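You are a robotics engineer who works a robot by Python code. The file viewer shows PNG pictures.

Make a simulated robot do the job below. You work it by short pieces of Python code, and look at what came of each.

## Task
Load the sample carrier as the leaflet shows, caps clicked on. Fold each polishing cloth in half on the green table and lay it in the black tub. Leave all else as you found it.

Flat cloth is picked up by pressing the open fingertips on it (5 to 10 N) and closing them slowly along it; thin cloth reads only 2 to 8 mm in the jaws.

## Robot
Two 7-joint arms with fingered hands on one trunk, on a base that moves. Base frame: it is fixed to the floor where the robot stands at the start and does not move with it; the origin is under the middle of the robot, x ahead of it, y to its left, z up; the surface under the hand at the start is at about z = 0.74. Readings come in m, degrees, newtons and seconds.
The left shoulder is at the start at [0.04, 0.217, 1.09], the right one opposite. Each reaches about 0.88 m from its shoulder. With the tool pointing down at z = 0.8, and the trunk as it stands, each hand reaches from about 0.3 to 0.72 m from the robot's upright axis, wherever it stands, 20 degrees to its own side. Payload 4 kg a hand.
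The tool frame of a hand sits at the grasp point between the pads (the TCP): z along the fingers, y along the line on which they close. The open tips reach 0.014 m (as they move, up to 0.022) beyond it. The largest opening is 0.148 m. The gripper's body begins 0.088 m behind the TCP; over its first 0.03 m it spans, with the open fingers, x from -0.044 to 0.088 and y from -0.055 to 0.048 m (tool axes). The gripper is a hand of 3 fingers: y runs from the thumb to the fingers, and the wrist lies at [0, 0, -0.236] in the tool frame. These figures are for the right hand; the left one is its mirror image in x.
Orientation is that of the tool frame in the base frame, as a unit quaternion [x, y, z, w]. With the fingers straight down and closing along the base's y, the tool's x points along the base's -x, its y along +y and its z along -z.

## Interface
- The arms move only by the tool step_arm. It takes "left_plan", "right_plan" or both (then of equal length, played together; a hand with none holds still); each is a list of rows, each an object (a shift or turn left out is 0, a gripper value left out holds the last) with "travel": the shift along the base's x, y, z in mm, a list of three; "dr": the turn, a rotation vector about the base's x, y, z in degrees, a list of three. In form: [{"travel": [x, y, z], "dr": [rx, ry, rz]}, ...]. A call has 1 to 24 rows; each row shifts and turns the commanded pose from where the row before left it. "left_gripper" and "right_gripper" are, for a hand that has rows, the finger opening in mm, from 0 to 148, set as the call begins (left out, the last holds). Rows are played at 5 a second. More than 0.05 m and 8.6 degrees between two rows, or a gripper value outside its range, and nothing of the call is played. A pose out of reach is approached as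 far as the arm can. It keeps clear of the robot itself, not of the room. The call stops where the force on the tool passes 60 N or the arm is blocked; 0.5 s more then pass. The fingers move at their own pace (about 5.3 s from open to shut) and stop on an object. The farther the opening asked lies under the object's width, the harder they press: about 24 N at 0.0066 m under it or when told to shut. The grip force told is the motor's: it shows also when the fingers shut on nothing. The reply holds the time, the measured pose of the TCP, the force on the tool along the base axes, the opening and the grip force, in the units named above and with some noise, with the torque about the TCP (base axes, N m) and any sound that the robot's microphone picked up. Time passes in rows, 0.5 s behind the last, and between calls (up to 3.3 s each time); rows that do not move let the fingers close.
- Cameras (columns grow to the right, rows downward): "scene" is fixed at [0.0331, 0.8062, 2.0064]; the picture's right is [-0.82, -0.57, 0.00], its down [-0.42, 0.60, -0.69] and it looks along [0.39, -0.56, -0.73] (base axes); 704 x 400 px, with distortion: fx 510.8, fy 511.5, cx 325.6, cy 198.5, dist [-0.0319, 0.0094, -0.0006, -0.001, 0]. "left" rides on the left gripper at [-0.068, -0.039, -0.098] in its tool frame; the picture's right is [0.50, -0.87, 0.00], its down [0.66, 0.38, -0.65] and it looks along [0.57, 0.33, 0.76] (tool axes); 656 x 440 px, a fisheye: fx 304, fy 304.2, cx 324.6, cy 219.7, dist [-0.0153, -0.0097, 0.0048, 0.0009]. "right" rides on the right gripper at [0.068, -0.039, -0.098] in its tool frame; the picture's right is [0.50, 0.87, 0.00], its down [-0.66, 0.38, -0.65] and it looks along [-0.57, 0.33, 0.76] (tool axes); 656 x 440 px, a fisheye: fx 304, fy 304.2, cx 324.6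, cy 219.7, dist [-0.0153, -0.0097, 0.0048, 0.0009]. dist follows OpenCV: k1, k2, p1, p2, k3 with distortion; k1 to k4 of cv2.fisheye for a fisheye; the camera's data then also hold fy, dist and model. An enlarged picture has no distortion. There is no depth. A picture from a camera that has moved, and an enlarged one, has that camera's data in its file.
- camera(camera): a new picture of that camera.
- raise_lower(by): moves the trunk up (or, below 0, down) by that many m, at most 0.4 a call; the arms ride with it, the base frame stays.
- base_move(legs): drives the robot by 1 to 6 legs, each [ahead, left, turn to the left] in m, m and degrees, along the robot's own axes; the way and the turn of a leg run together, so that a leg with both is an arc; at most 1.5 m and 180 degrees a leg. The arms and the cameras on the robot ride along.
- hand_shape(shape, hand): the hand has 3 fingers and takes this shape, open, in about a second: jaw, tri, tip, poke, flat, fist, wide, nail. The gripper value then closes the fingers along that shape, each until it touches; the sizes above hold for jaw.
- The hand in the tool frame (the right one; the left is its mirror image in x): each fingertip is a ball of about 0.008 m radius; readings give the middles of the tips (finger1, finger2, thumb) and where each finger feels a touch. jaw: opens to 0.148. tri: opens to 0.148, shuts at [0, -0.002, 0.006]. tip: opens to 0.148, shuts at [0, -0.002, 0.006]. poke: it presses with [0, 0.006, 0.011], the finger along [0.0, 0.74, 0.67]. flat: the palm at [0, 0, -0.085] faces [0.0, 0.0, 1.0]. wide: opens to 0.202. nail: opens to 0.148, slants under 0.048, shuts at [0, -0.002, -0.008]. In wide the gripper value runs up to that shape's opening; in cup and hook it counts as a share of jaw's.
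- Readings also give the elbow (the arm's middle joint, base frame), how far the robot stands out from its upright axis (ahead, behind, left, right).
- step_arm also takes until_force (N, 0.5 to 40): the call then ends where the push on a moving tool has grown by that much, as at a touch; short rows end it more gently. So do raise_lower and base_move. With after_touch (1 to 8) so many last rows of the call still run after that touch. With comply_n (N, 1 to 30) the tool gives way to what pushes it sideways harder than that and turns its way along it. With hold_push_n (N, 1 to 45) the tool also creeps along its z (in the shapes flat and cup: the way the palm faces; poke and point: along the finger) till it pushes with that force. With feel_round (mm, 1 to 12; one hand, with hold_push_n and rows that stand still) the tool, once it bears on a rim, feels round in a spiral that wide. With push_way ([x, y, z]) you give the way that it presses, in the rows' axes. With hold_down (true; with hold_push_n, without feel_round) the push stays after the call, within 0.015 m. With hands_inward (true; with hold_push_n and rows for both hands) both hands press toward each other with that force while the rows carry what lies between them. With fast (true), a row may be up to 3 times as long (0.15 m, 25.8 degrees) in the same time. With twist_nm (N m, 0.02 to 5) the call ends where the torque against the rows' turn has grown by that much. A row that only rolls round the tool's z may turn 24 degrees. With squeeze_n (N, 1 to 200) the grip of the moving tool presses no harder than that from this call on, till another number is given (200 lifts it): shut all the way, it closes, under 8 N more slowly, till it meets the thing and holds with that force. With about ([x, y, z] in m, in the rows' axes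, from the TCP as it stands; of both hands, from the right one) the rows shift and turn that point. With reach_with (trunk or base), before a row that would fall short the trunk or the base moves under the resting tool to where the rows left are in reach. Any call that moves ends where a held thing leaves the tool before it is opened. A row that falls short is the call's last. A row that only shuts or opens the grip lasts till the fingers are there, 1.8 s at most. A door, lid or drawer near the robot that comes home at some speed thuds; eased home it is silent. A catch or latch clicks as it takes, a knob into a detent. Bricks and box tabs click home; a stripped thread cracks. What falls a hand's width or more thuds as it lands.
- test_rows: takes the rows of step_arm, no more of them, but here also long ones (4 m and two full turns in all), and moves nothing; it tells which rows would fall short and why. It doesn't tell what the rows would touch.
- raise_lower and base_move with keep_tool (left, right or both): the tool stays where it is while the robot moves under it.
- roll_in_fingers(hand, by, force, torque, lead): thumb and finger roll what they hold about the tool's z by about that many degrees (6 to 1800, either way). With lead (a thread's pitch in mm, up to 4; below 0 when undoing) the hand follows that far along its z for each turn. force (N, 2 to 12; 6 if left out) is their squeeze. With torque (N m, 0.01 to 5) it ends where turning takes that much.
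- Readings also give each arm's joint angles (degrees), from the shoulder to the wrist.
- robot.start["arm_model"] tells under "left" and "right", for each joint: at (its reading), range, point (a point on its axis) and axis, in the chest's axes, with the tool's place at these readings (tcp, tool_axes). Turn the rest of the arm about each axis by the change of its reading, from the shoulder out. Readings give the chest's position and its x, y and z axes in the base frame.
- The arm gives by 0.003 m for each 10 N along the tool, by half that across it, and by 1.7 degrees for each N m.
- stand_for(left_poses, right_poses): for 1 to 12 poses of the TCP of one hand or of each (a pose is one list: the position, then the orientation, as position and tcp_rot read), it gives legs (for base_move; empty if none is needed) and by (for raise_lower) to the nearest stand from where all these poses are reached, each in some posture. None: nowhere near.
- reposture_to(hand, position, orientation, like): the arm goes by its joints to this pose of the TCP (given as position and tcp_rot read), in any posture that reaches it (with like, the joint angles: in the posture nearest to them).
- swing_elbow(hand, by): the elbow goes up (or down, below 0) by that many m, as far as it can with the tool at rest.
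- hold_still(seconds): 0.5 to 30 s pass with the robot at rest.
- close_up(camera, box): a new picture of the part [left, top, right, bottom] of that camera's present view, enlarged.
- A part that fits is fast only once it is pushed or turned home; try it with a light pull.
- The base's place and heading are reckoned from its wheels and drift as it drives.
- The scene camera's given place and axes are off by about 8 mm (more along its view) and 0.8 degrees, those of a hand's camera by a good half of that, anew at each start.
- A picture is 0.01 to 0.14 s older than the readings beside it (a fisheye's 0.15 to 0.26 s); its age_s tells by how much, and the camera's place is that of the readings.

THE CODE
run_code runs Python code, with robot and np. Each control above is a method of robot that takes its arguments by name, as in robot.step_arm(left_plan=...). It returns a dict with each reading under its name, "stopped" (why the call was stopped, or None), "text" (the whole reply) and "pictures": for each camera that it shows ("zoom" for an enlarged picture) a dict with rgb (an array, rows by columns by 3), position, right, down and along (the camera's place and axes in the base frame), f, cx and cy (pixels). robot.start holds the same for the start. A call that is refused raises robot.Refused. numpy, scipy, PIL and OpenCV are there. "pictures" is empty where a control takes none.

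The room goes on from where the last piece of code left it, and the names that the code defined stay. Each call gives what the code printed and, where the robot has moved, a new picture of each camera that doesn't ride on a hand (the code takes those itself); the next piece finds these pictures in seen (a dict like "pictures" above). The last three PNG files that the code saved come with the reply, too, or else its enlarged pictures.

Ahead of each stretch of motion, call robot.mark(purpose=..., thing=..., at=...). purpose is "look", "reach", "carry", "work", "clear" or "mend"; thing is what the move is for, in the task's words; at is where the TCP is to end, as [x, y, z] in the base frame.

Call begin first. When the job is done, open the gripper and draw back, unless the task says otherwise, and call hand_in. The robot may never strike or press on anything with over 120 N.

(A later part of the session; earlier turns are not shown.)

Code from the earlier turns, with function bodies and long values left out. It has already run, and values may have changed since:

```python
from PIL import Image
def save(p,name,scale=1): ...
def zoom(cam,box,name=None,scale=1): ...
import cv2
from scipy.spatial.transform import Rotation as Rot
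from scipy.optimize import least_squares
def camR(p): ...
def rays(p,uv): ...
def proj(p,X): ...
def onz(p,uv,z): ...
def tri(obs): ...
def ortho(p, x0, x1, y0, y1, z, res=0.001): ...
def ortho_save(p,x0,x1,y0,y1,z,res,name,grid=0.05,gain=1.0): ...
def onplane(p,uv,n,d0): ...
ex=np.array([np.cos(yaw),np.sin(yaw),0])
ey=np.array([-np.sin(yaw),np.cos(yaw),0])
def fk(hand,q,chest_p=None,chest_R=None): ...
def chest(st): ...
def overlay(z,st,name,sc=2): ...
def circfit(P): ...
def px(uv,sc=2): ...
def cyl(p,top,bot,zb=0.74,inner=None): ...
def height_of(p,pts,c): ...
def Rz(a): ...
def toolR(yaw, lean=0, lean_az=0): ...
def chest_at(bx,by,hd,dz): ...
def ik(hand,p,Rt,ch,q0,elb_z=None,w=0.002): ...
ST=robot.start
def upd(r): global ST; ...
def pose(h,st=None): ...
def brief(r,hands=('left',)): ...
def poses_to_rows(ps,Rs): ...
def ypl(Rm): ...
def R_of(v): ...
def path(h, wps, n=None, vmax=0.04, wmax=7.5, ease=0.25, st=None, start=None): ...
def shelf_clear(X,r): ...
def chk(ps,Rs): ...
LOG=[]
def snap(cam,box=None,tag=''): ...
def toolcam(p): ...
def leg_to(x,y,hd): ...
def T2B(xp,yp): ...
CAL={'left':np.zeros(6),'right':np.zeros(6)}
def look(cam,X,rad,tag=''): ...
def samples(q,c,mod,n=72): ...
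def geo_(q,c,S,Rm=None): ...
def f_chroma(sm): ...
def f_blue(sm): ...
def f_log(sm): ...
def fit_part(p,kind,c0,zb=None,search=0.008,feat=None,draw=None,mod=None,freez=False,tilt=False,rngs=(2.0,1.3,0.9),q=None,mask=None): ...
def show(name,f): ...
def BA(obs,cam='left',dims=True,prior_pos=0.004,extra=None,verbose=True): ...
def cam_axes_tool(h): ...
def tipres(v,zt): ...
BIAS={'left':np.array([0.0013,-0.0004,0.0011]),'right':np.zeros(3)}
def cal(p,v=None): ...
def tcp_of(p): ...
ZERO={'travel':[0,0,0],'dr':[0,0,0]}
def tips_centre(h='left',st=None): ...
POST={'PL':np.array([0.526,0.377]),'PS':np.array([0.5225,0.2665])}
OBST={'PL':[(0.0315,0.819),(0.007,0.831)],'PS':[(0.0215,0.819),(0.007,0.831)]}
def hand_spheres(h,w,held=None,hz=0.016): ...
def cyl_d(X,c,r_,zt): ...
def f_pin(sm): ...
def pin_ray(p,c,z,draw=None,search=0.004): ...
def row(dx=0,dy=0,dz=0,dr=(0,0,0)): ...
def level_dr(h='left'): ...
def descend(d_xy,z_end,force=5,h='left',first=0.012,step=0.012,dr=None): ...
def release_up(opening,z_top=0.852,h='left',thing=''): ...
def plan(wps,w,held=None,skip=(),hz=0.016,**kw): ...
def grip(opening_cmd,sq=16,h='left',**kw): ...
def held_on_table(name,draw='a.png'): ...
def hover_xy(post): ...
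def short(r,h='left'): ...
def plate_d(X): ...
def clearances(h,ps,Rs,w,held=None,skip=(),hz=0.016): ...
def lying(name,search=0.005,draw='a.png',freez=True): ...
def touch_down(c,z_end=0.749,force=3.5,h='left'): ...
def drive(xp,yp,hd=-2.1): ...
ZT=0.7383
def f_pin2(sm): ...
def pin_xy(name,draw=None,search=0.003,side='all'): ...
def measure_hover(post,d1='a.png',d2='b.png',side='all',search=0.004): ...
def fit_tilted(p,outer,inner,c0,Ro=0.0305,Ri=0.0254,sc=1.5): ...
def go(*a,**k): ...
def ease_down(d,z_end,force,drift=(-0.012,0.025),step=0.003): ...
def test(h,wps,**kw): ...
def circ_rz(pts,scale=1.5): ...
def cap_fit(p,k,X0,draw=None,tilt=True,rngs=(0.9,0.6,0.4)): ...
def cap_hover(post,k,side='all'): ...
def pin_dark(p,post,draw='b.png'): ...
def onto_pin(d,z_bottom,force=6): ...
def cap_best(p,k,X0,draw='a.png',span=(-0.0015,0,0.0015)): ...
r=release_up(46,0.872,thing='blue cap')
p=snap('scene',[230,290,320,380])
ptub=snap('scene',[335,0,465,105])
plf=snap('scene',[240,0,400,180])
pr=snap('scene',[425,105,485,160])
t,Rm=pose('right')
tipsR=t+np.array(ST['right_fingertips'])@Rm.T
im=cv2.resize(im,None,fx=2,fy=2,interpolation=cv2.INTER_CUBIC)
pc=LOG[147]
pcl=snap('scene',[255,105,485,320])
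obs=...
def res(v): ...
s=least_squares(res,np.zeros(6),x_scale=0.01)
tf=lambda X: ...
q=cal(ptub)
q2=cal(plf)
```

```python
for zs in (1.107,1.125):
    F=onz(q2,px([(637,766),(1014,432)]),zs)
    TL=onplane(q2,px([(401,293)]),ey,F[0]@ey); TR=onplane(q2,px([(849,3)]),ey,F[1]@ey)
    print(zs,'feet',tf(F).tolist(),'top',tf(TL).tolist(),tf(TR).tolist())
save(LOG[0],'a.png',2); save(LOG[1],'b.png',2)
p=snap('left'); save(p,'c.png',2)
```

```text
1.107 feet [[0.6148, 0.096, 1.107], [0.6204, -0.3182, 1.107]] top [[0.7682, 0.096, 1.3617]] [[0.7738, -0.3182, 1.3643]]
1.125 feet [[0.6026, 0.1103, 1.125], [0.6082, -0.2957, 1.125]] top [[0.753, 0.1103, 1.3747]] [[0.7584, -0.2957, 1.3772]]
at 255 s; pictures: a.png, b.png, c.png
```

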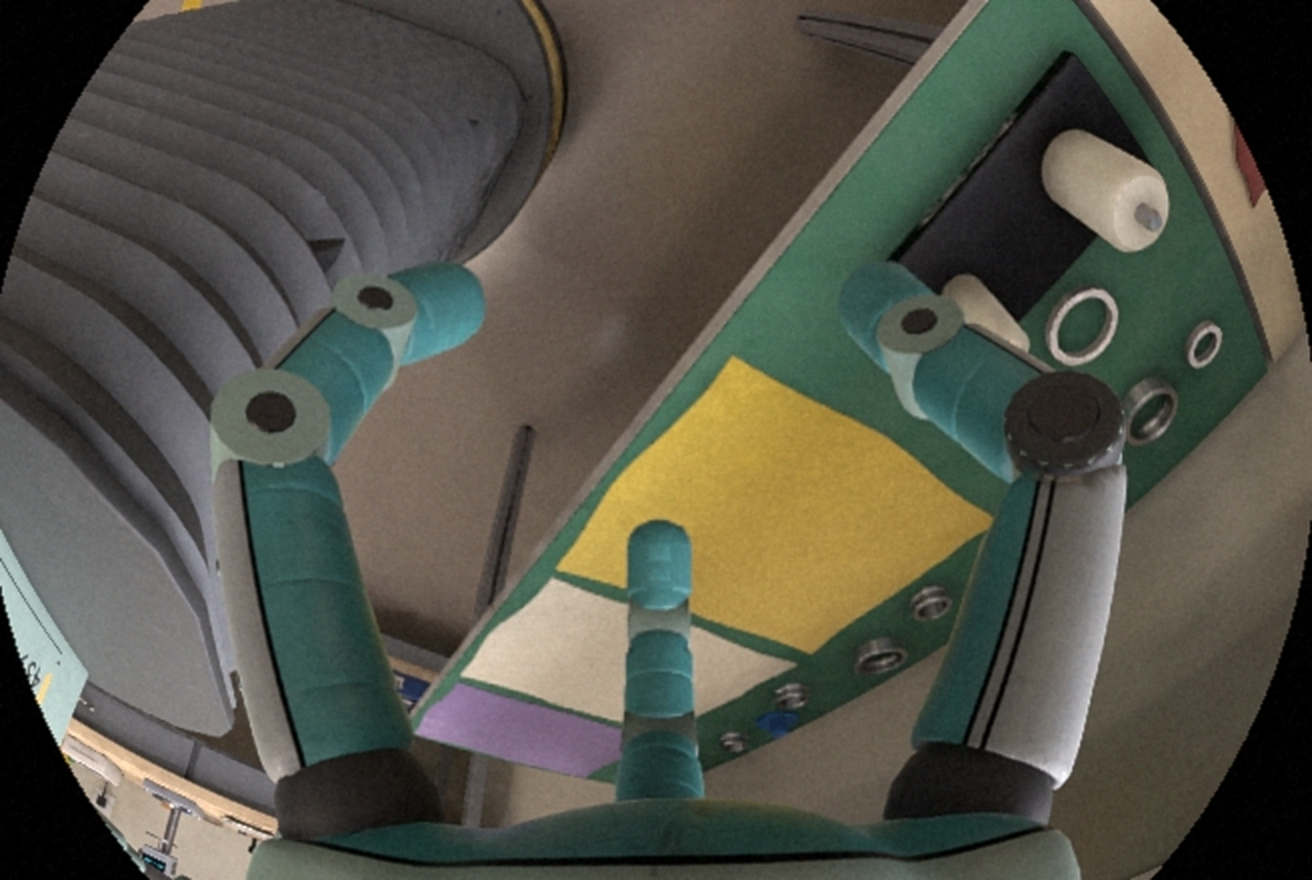

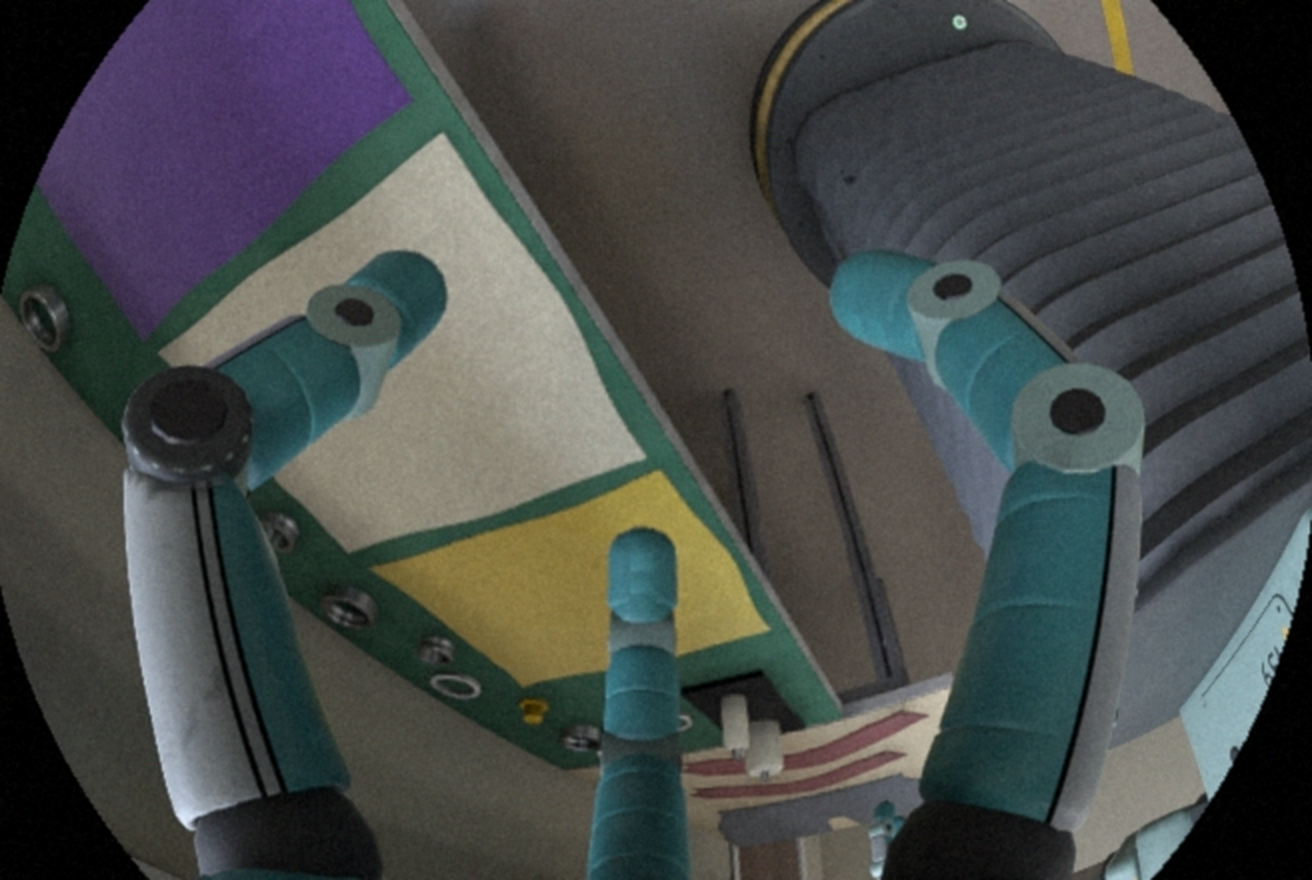

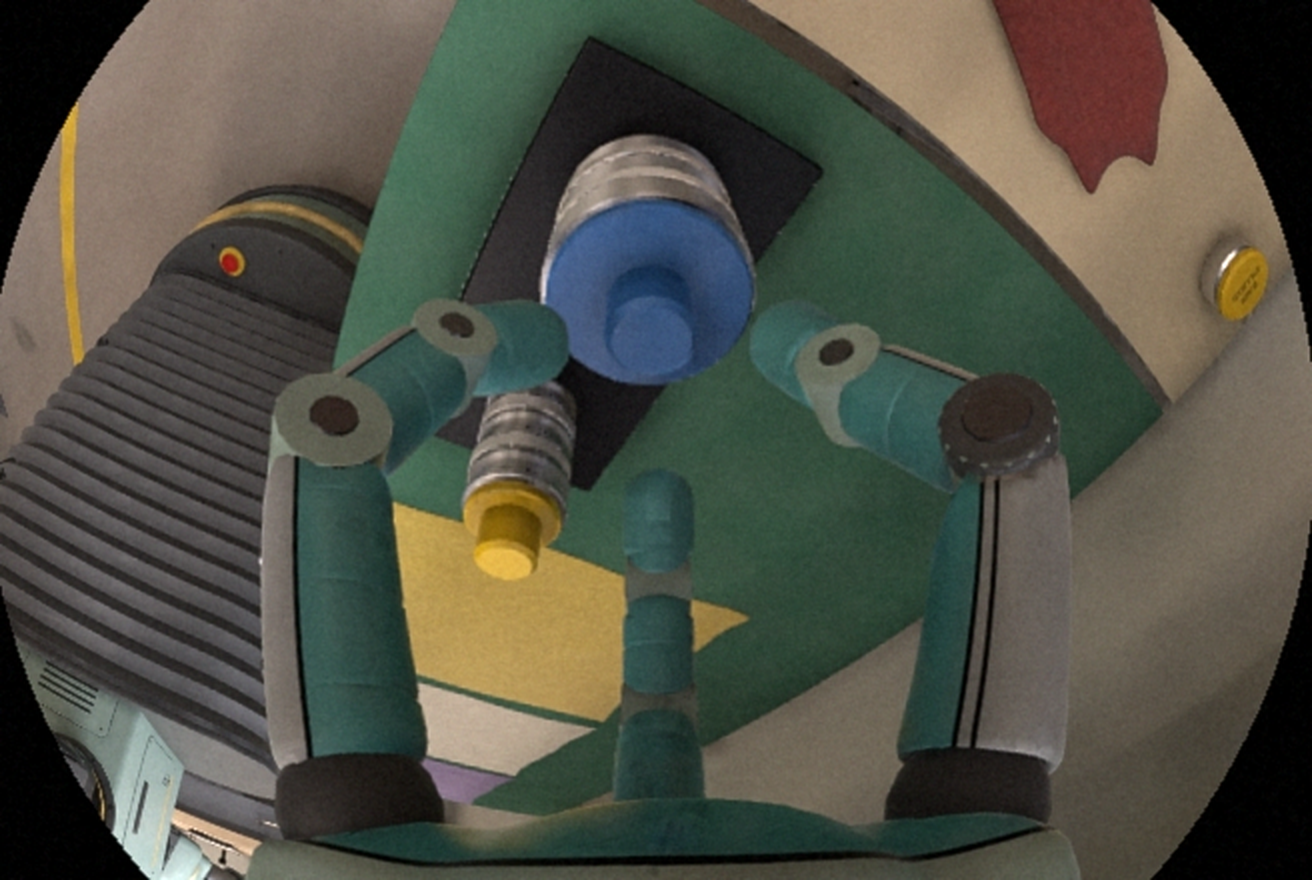

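```python
YL,YR=148,28
def W(xp,yp,z,yaw,lx=0,ly=0): return [*T2B(xp,yp),z,yaw,lx,ly]
def tfp(h): return tf(pose(h)[0])[0]
def body_spheres(h,w):
    S=hand_spheres(h,w).tolist()
    S+=[[0,0,-0.11,0.052],[0,0,-0.15,0.045],[0,0,-0.19,0.04],[0,0,-0.236,0.052]]
    return np.array(S)
GEO=dict(shelf=(0.584,0.89,-0.69,0.6,1.087,1.112),tub=(0.612,0.860,-0.670,-0.343),rim=1.163,floor=1.112,leaf=(0.613,1.107,0.768,1.365,-0.318))
def box_d(X,b):
    lo=np.array(b[0::2]); hi=np.array(b[1::2]); d=np.maximum(lo-X,X-hi); return np.linalg.norm(np.maximum(d,0),axis=1)+np.minimum(d.max(1),0)
def room(h,p,Rm,w):
    S=body_spheres(h,w); X=p+S[:,:3]@Rm.T; Xt=np.c_[X@ex,X@ey,X[:,2]]; r=S[:,3]; o={}
    o['shelf']=(box_d(Xt,GEO['shelf'])-r).min(); o['wall']=(0.883-Xt[:,0]-r).min(); o['table']=(box_d(Xt,(0.414,0.89,-0.635,0.475,0.7,ZT))-r).min()
    x0,x1,y0,y1=GEO['tub']; t=0.004
    o['tub']=min((box_d(Xt,b+(1.107,GEO['rim']))-r).min() for b in [(x0,x0+t,y0,y1),(x1-t,x1,y0,y1),(x0,x1,y0,y0+t),(x0,x1,y1-t,y1)])
    a=GEO['leaf']; A=np.array(a[:2]); B=np.array(a[2:4]); P2=Xt[:,[0,2]]; s=np.clip((P2-A)@(B-A)/((B-A)@(B-A)),0,1)
    o['leaflet']=(np.hypot(np.linalg.norm(P2-A-np.outer(s,B-A),axis=1),np.maximum(0,np.maximum(a[4]-Xt[:,1],Xt[:,1]-0.11)))-r).min()
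    for k in POST: o[k]=min((cyl_d(X,POST[k],r_,zt)-r).min() for r_,zt in OBST[k])
    bx,by,bh=ST['robot x, y, heading']; Xb=(X-[bx,by,0])@Rz(bh); o['column']=(box_d(Xb,(-0.2,0.224,-0.16,0.16,0,ST['chest position'][2]-0.136))-r).min()
    return o,X,r
def plan2(wl,wr,w=0.01,n=None,vmax=0.04,wmax=7.0,ease=0.25,sl=None,sr=None,quiet=False):
    if n is None: n=max(len(path('left',wl,vmax=vmax,wmax=wmax,ease=ease,start=sl)[0]),len(path('right',wr,vmax=vmax,wmax=wmax,ease=ease,start=sr)[0]))-1
    L=path('left',wl,n=n,vmax=vmax,wmax=wmax,ease=ease,start=sl); R_=path('right',wr,n=n,vmax=vmax,wmax=wmax,ease=ease,start=sr); out={}
    def put(k,v,i):
        if k not in out or v<out[k][0]: out[k]=(round(float(v),3),float(i))
    for i in np.arange(0,n+0.01,0.5):
        a=min(int(i),n-1); t=i-a; XX=[]
        for h,(ps,Rs) in (('left',L),('right',R_)):
            p=ps[a]*(1-t)+ps[a+1]*t; Rm=Rot.from_rotvec(t*Rot.from_matrix(Rs[a+1]@Rs[a].T).as_rotvec()).as_matrix()@Rs[a]
            o,X,r=room(h,p,Rm,w); XX.append((X,r))
            for k,v in o.items(): put(h[0]+':'+k,v,i)
        put('hands',(np.linalg.norm(XX[0][0][:,None]-XX[1][0][None],axis=2)-XX[0][1][:,None]-XX[1][1][None]).min(),i)
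    c={k:v for k,v in out.items() if v[0]<0.04}
    if not quiet: print(n,'rows',c)
    return poses_to_rows(*L),poses_to_rows(*R_),c
def both(r): short(r,'left'); short(r,'right')
def go2(wl,wr,grip=None,w=0.01,extra=0,minclear=0.008,n=None,vmax=0.04,wmax=7.0,ease=0.25,ignore=('table',),**kw):
    rl,rr,c=plan2(wl,wr,w=w,n=n,vmax=vmax,wmax=wmax,ease=ease)
    bad={k:v for k,v in c.items() if v[0]<minclear and k.split(':')[-1] not in ignore}; assert not bad,bad
    a=dict(left_plan=rl+[ZERO]*extra,right_plan=rr+[ZERO]*extra)
    t=robot.test_rows(**a)['text']; assert t.startswith('every row is in reach'),t
    if grip is not None: a['left_gripper']=grip; a['right_gripper']=grip
    r=upd(robot.step_arm(**a,**kw)); both(r)
    if r['stopped'] and 'until_force' not in kw: raise RuntimeError(r['stopped'])
    return r
robot.mark(purpose='reach',thing='beige polishing cloth',at=[0.705,-0.165,0.757])
r=drive(0.105,-0.226); print(r['stopped']); short(r,'right')
pcl=snap('scene',[255,105,485,320]); ortho_save(cal(pcl),0.38,0.80,-0.70,0.2,ZT+0.002,0.0007,'a.png',gain=1.3);
```

```text
leg [-0.0649, 0.0521, -0.4]
t 256.8 | p [0.4687, 0.4348, 0.8737] ypl [147.5   2.3  -0.8] F [0.2, -0.1, 0.3] w 0.0455 g 0.1 | elbow [0.219, 0.344, 0.997] q [93.2, 85.2, -66.2, 70.3, -159.3, 149.3, -17.9] chest z 0.9805 base [0.096, -0.2262, -2.4] []
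None
t 256.8 | p [0.4164, -0.5437, 0.85] ypl [29.9 -0.1  0.3] F [0.1, 0.3, 0.3] w 0.0862 g 0.0 | elbow [0.275, -0.781, 1.028] q [105.3, 68.0, -83.9, 133.9, -115.1, 124.5, 82.2] chest z 0.9805 base [0.096, -0.2262, -2.4] []
at 257 s; pictures: scene, a.png
```

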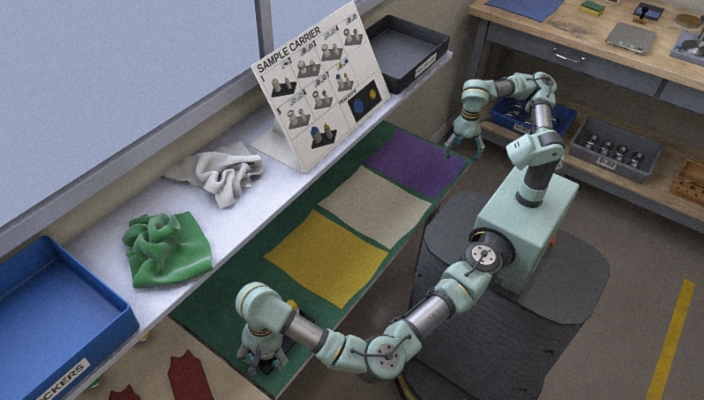

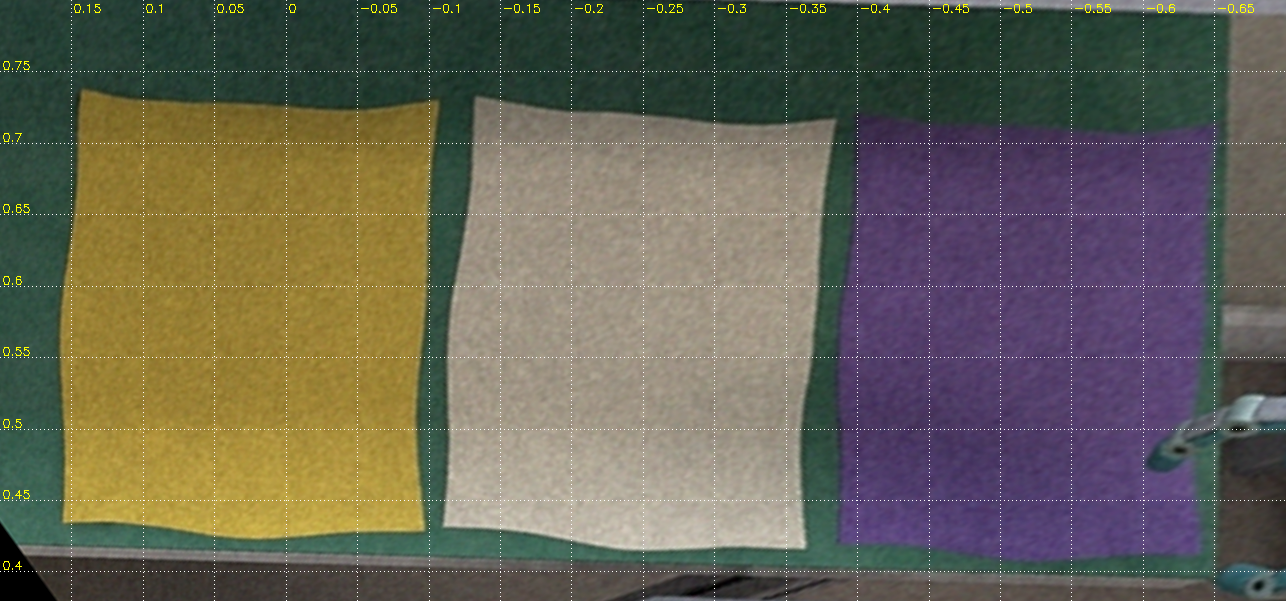

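```python
o2=lambda u,v: np.array([0.8-v*0.0007,0.2-u*0.0007])
CL={'yellow':dict(FL=o2(81,89),FR=o2(439,100),NL=o2(63,522),NR=o2(425,531)),
    'beige':dict(FL=o2(475,96),FR=o2(836,119),NL=o2(443,526),NR=o2(806,548)),
    'purple':dict(FL=o2(858,113),FR=o2(1215,124),NL=o2(839,543),NR=o2(1202,554))}
def inset(C,corner,a,b):
    # a: inward from the end edge, b: inward from the side edge
    s=corner[1]; e=corner[0]; oe={'F':'N','N':'F'}[e]; os_={'L':'R','R':'L'}[s]
    u=C[oe+s]-C[corner]; v=C[e+os_]-C[corner]
    return C[corner]+a*u/np.linalg.norm(u)+b*v/np.linalg.norm(v)
C=CL['beige']; pl=inset(C,'FL',0.025,0.034); pr_=inset(C,'FR',0.025,0.034); print(pl,pr_)
wl=[[0.475,0.33,0.878,YL,2,0],[0.51,0.16,0.868,YL,7,0],[0.585,-0.02,0.825,YL,20,0],[0.655,-0.125,0.792,YL,15,0],[pl[0]-0.002,pl[1],0.779,YL,2,0]]
wr=[[0.46,-0.50,0.848,YR,5,0],[0.52,-0.45,0.835,YR,13,0],[0.60,-0.395,0.808,YR,20,0],[0.655,-0.365,0.790,YR,13,0],[pr_[0]-0.002,pr_[1],0.779,YR,2,0]]
rl,rr,c=plan2(wl,wr,w=0.05,vmax=0.046,ease=0.2)
print(robot.test_rows(left_plan=rl,right_plan=rr)['text'])
```

```text
[ 0.7057 -0.1646] [ 0.6939 -0.3495]
20 rows {'l:shelf': (0.011, 15.5), 'l:table': (0.025, 20.0), 'l:leaflet': (0.035, 16.5), 'l:PL': (0.029, 3.5), 'l:PS': (0.02, 6.5), 'r:shelf': (0.013, 14.0), 'r:table': (0.025, 20.0), 'r:tub': (0.035, 15.0), 'r:leaflet': (0.039, 15.5)}
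every row is in reach
left fingertips at the last pose, as now bent (base frame): [[0.673, -0.163, 0.772], [0.718, -0.191, 0.773], [0.72, -0.138, 0.774]]
right fingertips at the last pose, as now bent (base frame): [[0.641, -0.349, 0.771], [0.719, -0.308, 0.774], [0.716, -0.395, 0.774]]
at 257 s; pictures: scene
```

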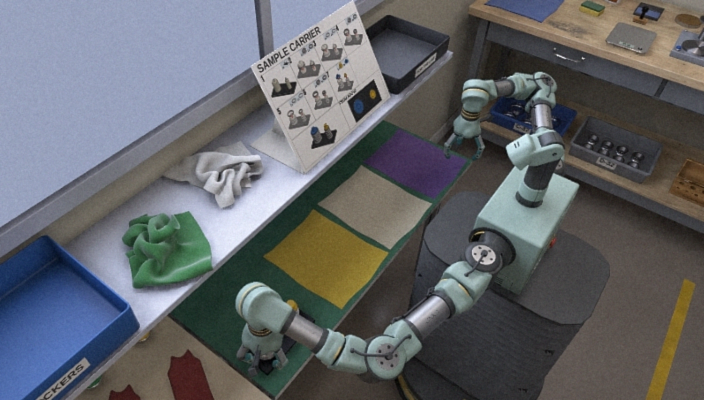

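```python
robot.mark(purpose='reach',thing='beige polishing cloth',at=[pl[0],pl[1],0.757])
r=go2(wl,wr,grip=48,w=0.05,vmax=0.046,ease=0.2,extra=2)
def cams(sc=1.3):
    a=snap('left'); b=snap('right'); im=np.concatenate([a['rgb'],b['rgb']],1).astype(float); im=np.clip(im*1.25,0,255).astype(np.uint8)
    Image.fromarray(im).resize((int(im.shape[1]*sc),int(im.shape[0]*sc)),Image.LANCZOS).save('a.png'); return a,b
def ortho_tips(p,h,c,half,name,z=None,res=0.0003):
    z=ZT+0.002 if z is None else z
    im=ortho_save(cal(p),c[0]-half,c[0]+half,c[1]-half,c[1]+half,z,res,name,grid=0.02,gain=1.4)
    t,Rm=pose(h); T=t+np.array(ST[h+'_fingertips'])@Rm.T
    for X in list(T)+[t]: cv2.circle(im,(int((c[1]+half-X[1])/res),int((c[0]+half-X[0])/res)),5,(255,0,0),2)
    return im
def ortho2(a,b,cl,cr,half=0.08,name='b.png',z=None):
    im=np.concatenate([ortho_tips(a,'left',cl,half,name,z),ortho_tips(b,'right',cr,half,name,z)],1); Image.fromarray(im).save(name)
a,b=cams(); ortho2(a,b,pl,pr_)
```

```text
20 rows {'l:shelf': (0.011, 15.5), 'l:table': (0.025, 20.0), 'l:leaflet': (0.035, 16.5), 'l:PL': (0.029, 3.5), 'l:PS': (0.02, 6.5), 'r:shelf': (0.013, 14.0), 'r:table': (0.025, 20.0), 'r:tub': (0.035, 15.0), 'r:leaflet': (0.039, 15.5)}
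t 261.9 | p [0.7035, -0.1655, 0.7795] ypl [148.2   2.1  -0.1] F [-0.1, -0.3, 0.6] w 0.0485 g 0.0 | elbow [0.509, 0.045, 0.979] q [88.1, 16.3, -79.4, 70.1, -138.3, 120.3, 72.4] chest z 0.985 base [0.096, -0.2262, -2.4] []
t 261.9 | p [0.6921, -0.3503, 0.7791] ypl [28.   2.1  0.1] F [0.1, 0.2, -0.2] w 0.0477 g 0.0 | elbow [0.482, -0.549, 1.008] q [93.6, 18.5, -90.3, 72.3, -124.5, 110.0, 78.1] chest z 0.985 base [0.096, -0.2262, -2.4] []
at 262 s; pictures: scene, a.png, b.png
```

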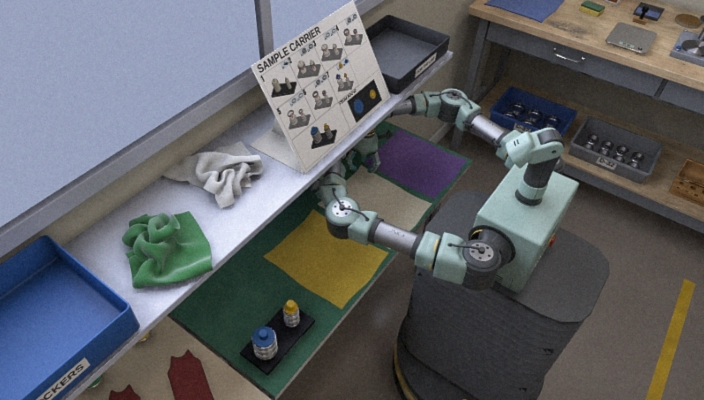

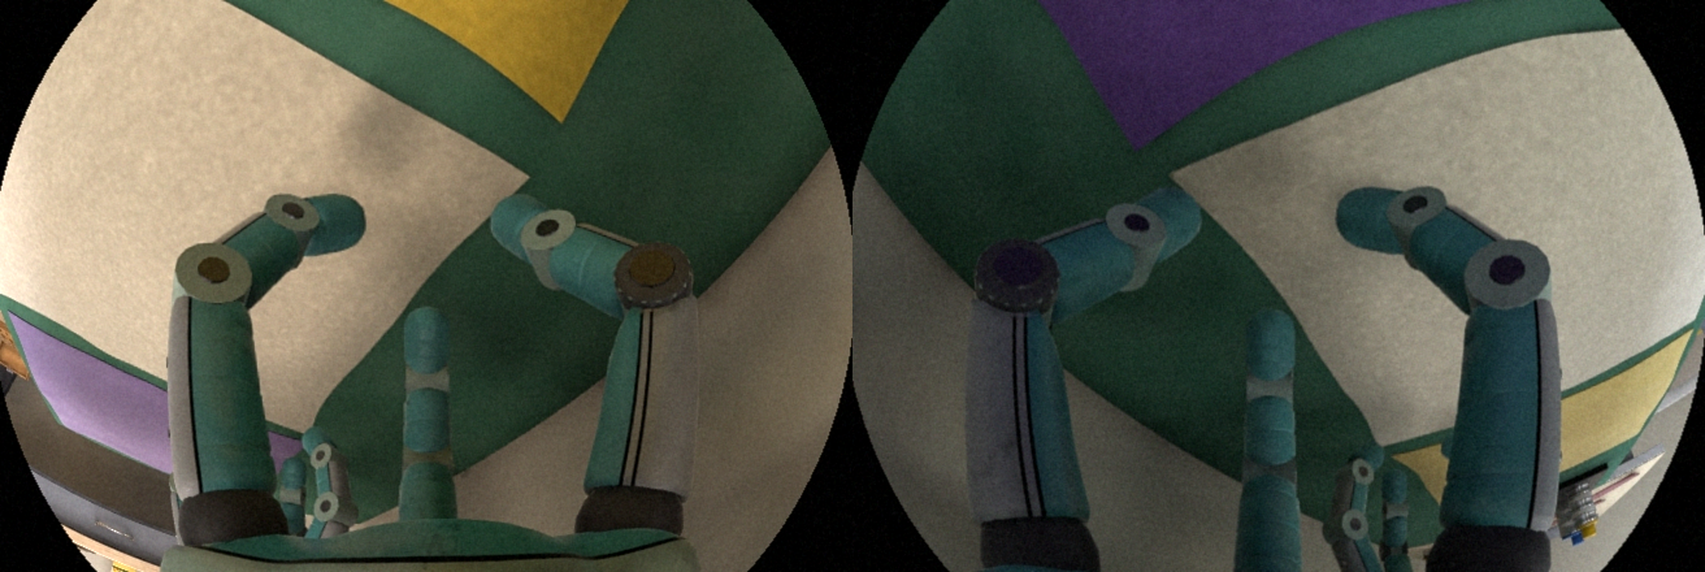

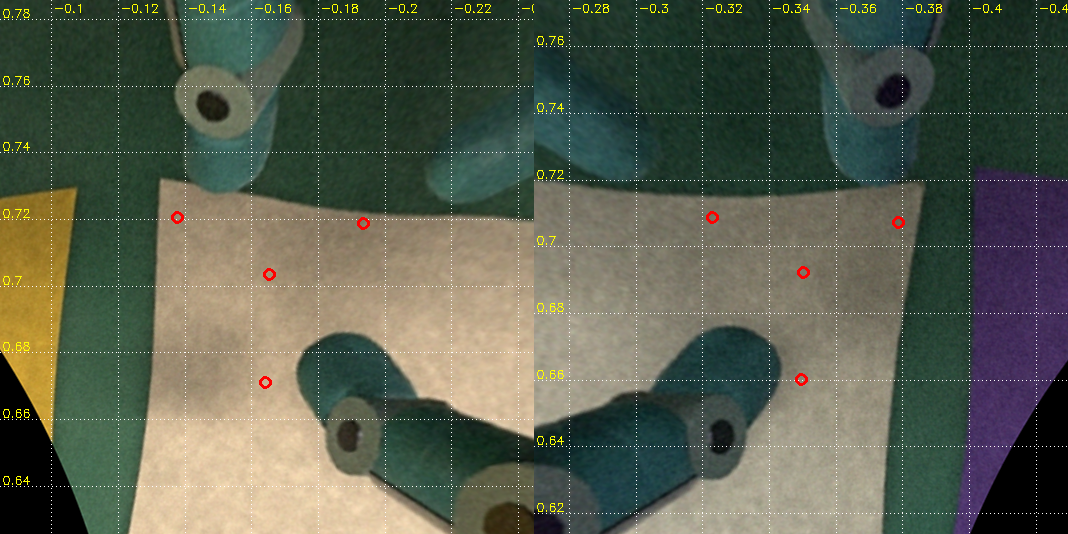

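```python
def rows_to(h,target,fr):
    p0,R0=pose(h); R1=R_of(target[3:]); dr=np.degrees(Rot.from_matrix(R1@R0.T).as_rotvec()); d=np.array(target[:3])-p0
    return [row(d[0]*a,d[1]*a,d[2]*b,dr*a) for a,b in fr]
def press2(tl,tr,thing,force=7,still=5,fr=((0.6,0.35),(0.4,0.42),(0,0.23)),**kw):
    robot.mark(purpose='reach',thing=thing,at=[tl[0],tl[1],0.757])
    r=upd(robot.step_arm(left_plan=rows_to('left',tl,fr)+[ZERO]*still,right_plan=rows_to('right',tr,fr)+[ZERO]*still,hold_push_n=force,**kw)); both(r); return r
r=press2([0.7025,-0.1655,0.763,144,0,0],[0.6905,-0.3503,0.763,30,0,0],'beige polishing cloth')
print(r.get('left_touch'),r.get('right_touch'),r['left_torque'],r['right_torque'])
a,b=cams(); ortho2(a,b,pl,pr_)
```

```text
t 263.7 | p [0.7021, -0.1658, 0.7556] ypl [143.9   0.1   0.1] F [0.0, -0.1, 8.4] w 0.0477 g 0.1 | elbow [0.509, 0.039, 0.967] q [86.2, 15.4, -80.6, 67.4, -136.9, 118.4, 67.5] chest z 0.9851 base [0.096, -0.2262, -2.4] []
t 263.7 | p [0.6906, -0.3507, 0.756] ypl [30.   0.2  0.1] F [0.2, 0.2, 7.4] w 0.0481 g 0.1 | elbow [0.484, -0.544, 0.994] q [91.5, 17.7, -91.1, 69.8, -123.7, 108.8, 74.9] chest z 0.9851 base [0.096, -0.2262, -2.4] []
None None [-0.09, 0.1, 0.03] [-0.04, 0.01, 0.01]
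at 264 s; pictures: scene, a.png, b.png
```

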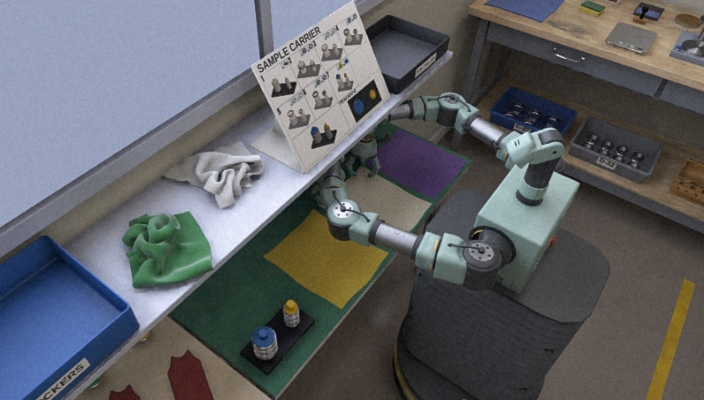

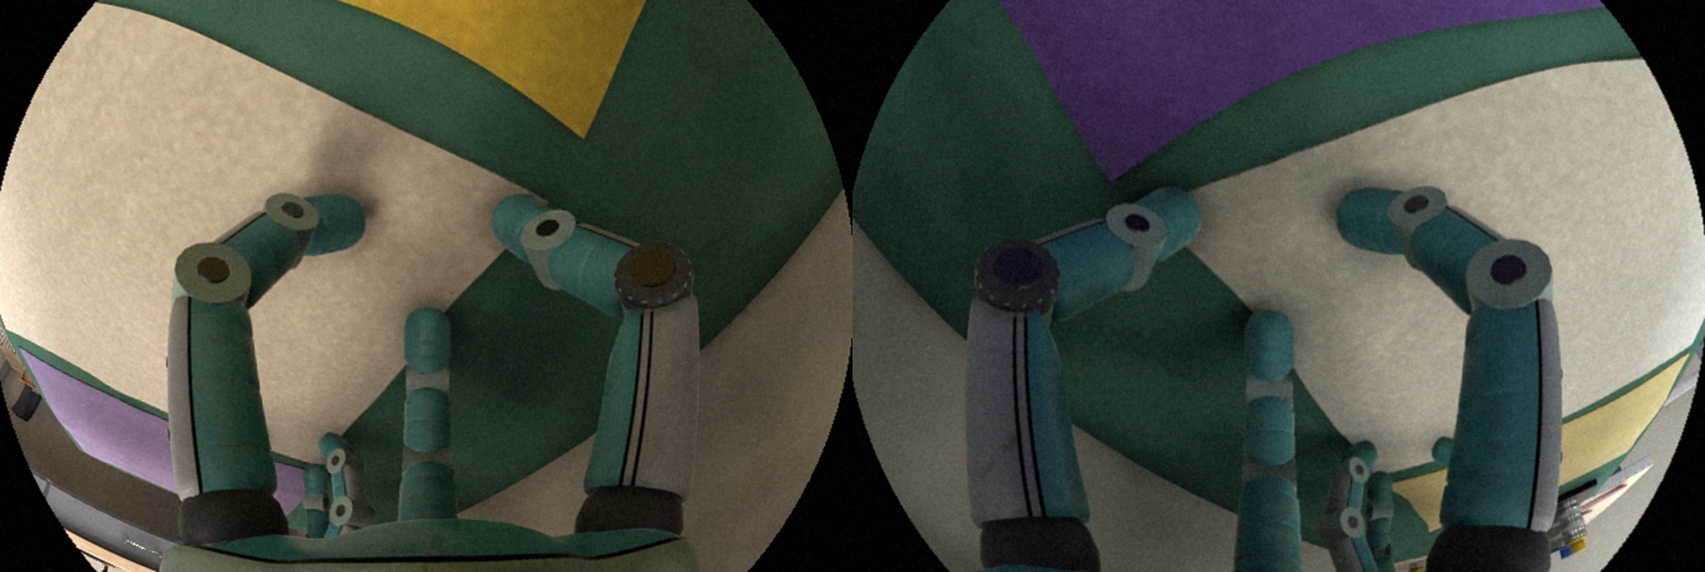

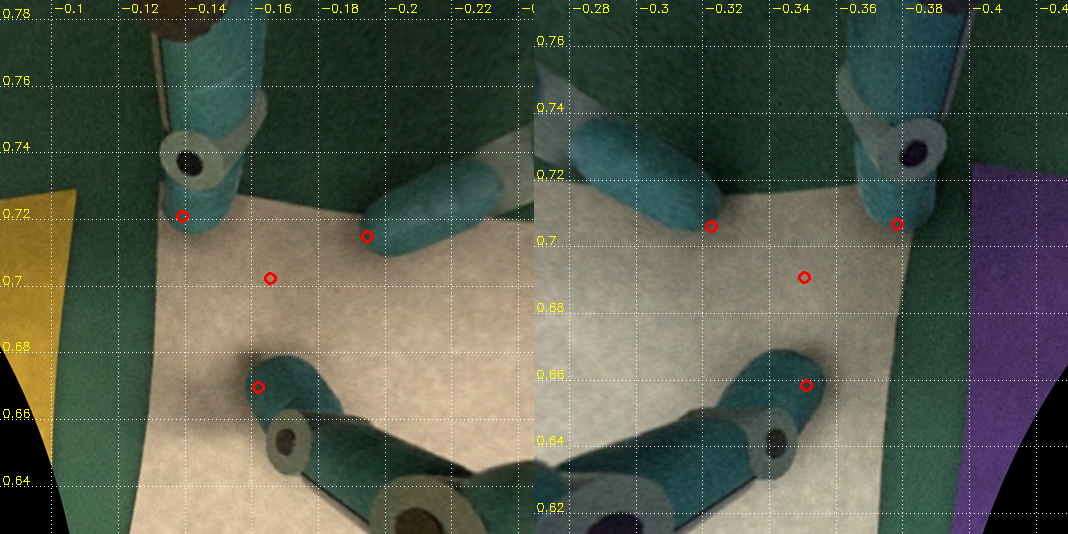

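```python
def pinch2(thing,dy=0.014,dx=0.0,force=7,n=8,still=2,sq=200):
    p=pose('left')[0]; robot.mark(purpose='work',thing=thing,at=[p[0]+dx,p[1]-dy,p[2]])
    d=T2B(dx,-dy)/n; e=T2B(dx,dy)/n
    a=dict(left_plan=[row(d[0],d[1],0)]*n+[ZERO]*still,right_plan=[row(e[0],e[1],0)]*n+[ZERO]*still)
    t=robot.test_rows(**a)['text']; assert t.startswith('every row is in reach'),t
    r=upd(robot.step_arm(**a,left_gripper=0,right_gripper=0,hold_push_n=force,squeeze_n=sq)); both(r); return r
r=pinch2('beige polishing cloth')
print(r.get('left_touch'),r.get('right_touch'),r['left_fingertips'],r['right_fingertips'])
a,b=cams()
za=look('left',pose('left')[0],0.05); zb=look('right',pose('right')[0],0.05)
Image.fromarray(np.clip(np.concatenate([za['rgb'],zb['rgb']],1)*1.3,0,255).astype(np.uint8)).save('b.png')
```

```text
t 266.3 | p [0.7017, -0.1797, 0.7529] ypl [143.9   0.1   0.2] F [0.4, 1.0, 2.3] w 0.0129 g 24.2 | elbow [0.511, 0.027, 0.967] q [86.2, 13.5, -80.9, 66.2, -137.1, 118.3, 68.3] chest z 0.9851 base [0.096, -0.2263, -2.4] []
t 266.3 | p [0.692, -0.3371, 0.7544] ypl [29.8  0.3  0.1] F [1.2, -1.9, 6.7] w 0.0152 g 23.9 | elbow [0.487, -0.533, 0.994] q [91.3, 15.9, -91.0, 68.8, -123.9, 108.7, 76.0] chest z 0.9851 base [0.096, -0.2263, -2.4] []
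None None [[-0.0099, 0.006, 0.0], [0.0102, 0.007, 0.0015], [0.0, -0.002, 0.0026]] [[0.005, 0.0024, -0.0017], [-0.007, 0.0071, 0.0014], [-0.0001, -0.0062, 0.0032]]
at 266 s; pictures: scene, a.png, b.png
```

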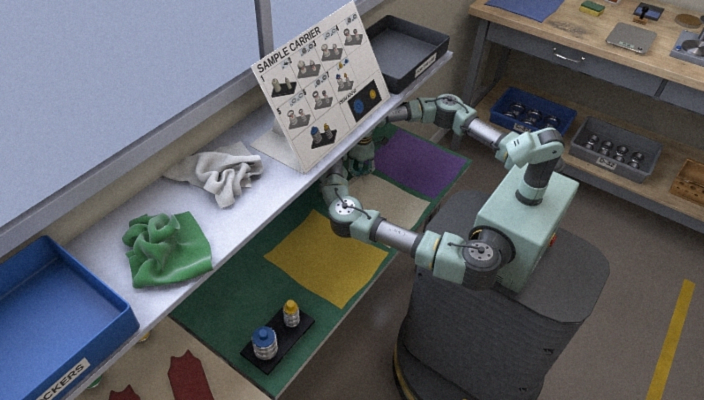

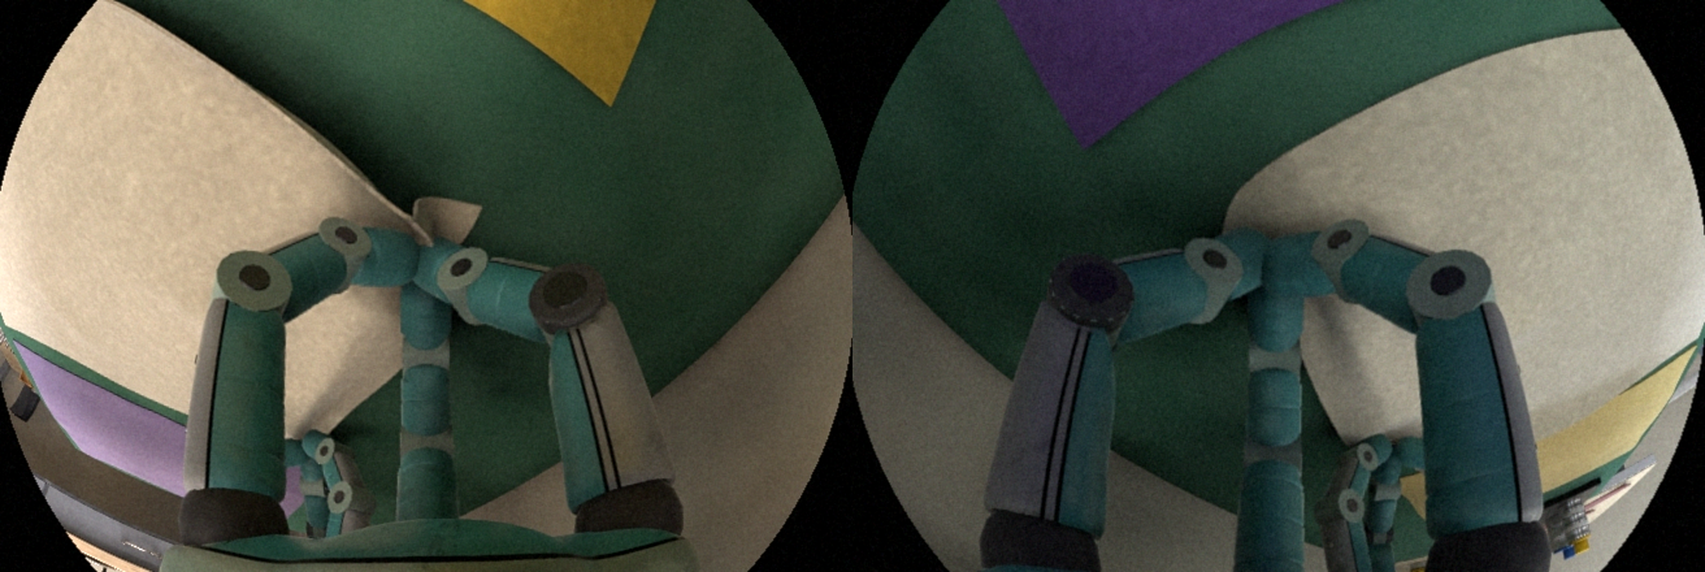

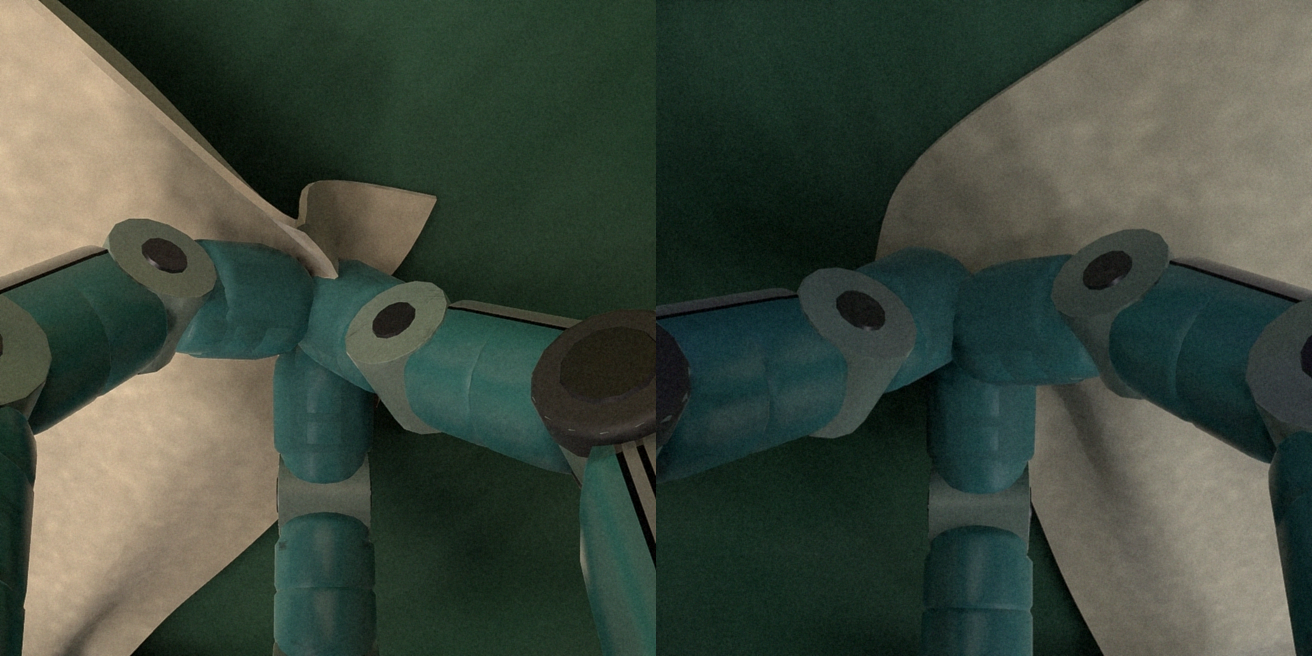

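```python
L0=pose('left')[0]; R0=pose('right')[0]
robot.mark(purpose='work',thing='beige polishing cloth',at=[0.46,-0.16,0.765])
r=go2([[L0[0]-0.005,L0[1],0.767,144,2,0],[L0[0]-0.02,L0[1]+0.001,0.788,144,12,0]],[[R0[0]-0.005,R0[1],0.767,30,2,0],[R0[0]-0.02,R0[1]+0.001,0.788,30,12,0]],n=5,extra=2)
print(r['left_fingertips'],r['right_fingertips'])
def zooms(rad=0.06,name='b.png'):
    za=look('left',pose('left')[0]-[0,0,0.01],rad); zb=look('right',pose('right')[0]-[0,0,0.01],rad)
    Image.fromarray(np.clip(np.concatenate([za['rgb'],zb['rgb']],1)*1.3,0,255).astype(np.uint8)).save(name); return za,zb
a,b=cams(); zooms();
def scene_zoom(X,rad,name='c.png',sc=2):
    p=look('scene',X,rad); im=np.clip(np.asarray(p['rgb'])*1.3,0,255).astype(np.uint8); Image.fromarray(im).resize((int(im.shape[1]*sc),int(im.shape[0]*sc)),Image.LANCZOS).save(name); return p
scene_zoom([0.6,-0.25,0.76],0.18);
```

```text
5 rows {'l:shelf': (0.015, 4.0), 'l:table': (-0.0, 0.0), 'r:shelf': (0.015, 4.0), 'r:table': (0.001, 0.0), 'r:leaflet': (0.039, 5.0), 'hands': (0.022, 5.0)}
t 269.2 | p [0.6818, -0.1777, 0.7877] ypl [143.9  11.5   0. ] F [0.3, -0.1, 0.8] w 0.0092 g 23.9 | elbow [0.504, 0.068, 0.976] q [87.4, 20.0, -79.0, 87.5, -143.5, 117.6, 82.1] chest z 0.985 base [0.096, -0.2262, -2.4] ['stopped in row 7 (right hand): the held thing left the tool; the commanded pose is now the measured one']
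t 269.2 | p [0.6712, -0.3352, 0.7851] ypl [30.3 11.6  0.1] F [0.2, 0.3, -1.3] w 0.0019 g 0.1 | elbow [0.474, -0.574, 1.006] q [93.2, 22.6, -88.7, 89.7, -131.4, 105.8, 91.2] chest z 0.985 base [0.096, -0.2262, -2.4] ['stopped in row 7 (right hand): the held thing left the tool; the commanded pose is now the measured one']
Traceback (most recent call last):
  File "code117", line 4, in <module>
    r=go2([[L0[0]-0.005,L0[1],0.767,144,2,0],[L0[0]-0.02,L0[1]+0.001,0.788,144,12,0]],[[R0[0]-0.005,R0[1],0.767,30,2,0],[R0[0]-0.02,R0[1]+0.001,0.788,30,12,0]],n=5,extra=2)
  File "code112", line 45, in go2
    if r['stopped'] and 'until_force' not in kw: raise RuntimeError(r['stopped'])
                                                 ^^^^^^^^^^^^^^^^^^^^^^^^^^^^^^^^
RuntimeError: stopped in row 7 (right hand): the held thing left the tool; the commanded pose is now the measured one
at 269 s; pictures: scene
```

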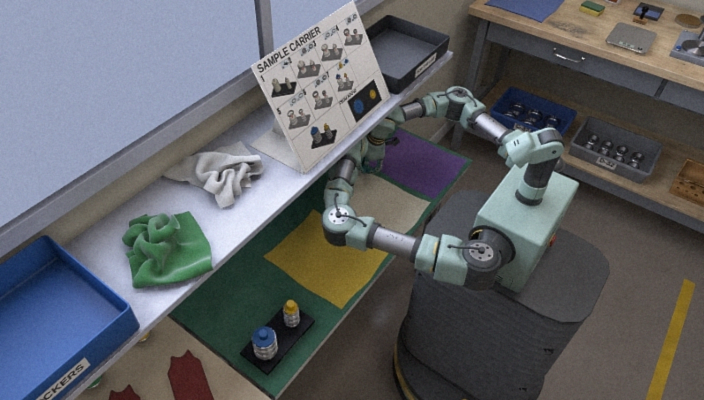

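```python
print(ST['left_fingertips'],ST['right_fingertips'])
def zooms(rad=0.06,name='b.png'):
    za=look('left',pose('left')[0]-[0,0,0.01],rad); zb=look('right',pose('right')[0]-[0,0,0.01],rad)
    Image.fromarray(np.clip(np.concatenate([za['rgb'],zb['rgb']],1)*1.3,0,255).astype(np.uint8)).save(name); return za,zb
a,b=cams(); zooms();
def scene_zoom(X,rad,name='c.png',sc=2):
    p=look('scene',X,rad); im=np.clip(np.asarray(p['rgb'])*1.3,0,255).astype(np.uint8); Image.fromarray(im).resize((int(im.shape[1]*sc),int(im.shape[0]*sc)),Image.LANCZOS).save(name); return p
scene_zoom([0.6,-0.25,0.76],0.18);
```

```text
[[-0.0083, 0.0053, -0.0008], [0.0089, 0.008, 0.0025], [0.0004, 0.0003, 0.0025]] [[0.0095, 0.0046, 0.003], [-0.0041, 0.0058, 0.0054], [0.0, -0.0067, 0.0061]]
at 269 s; pictures: a.png, b.png, c.png
```

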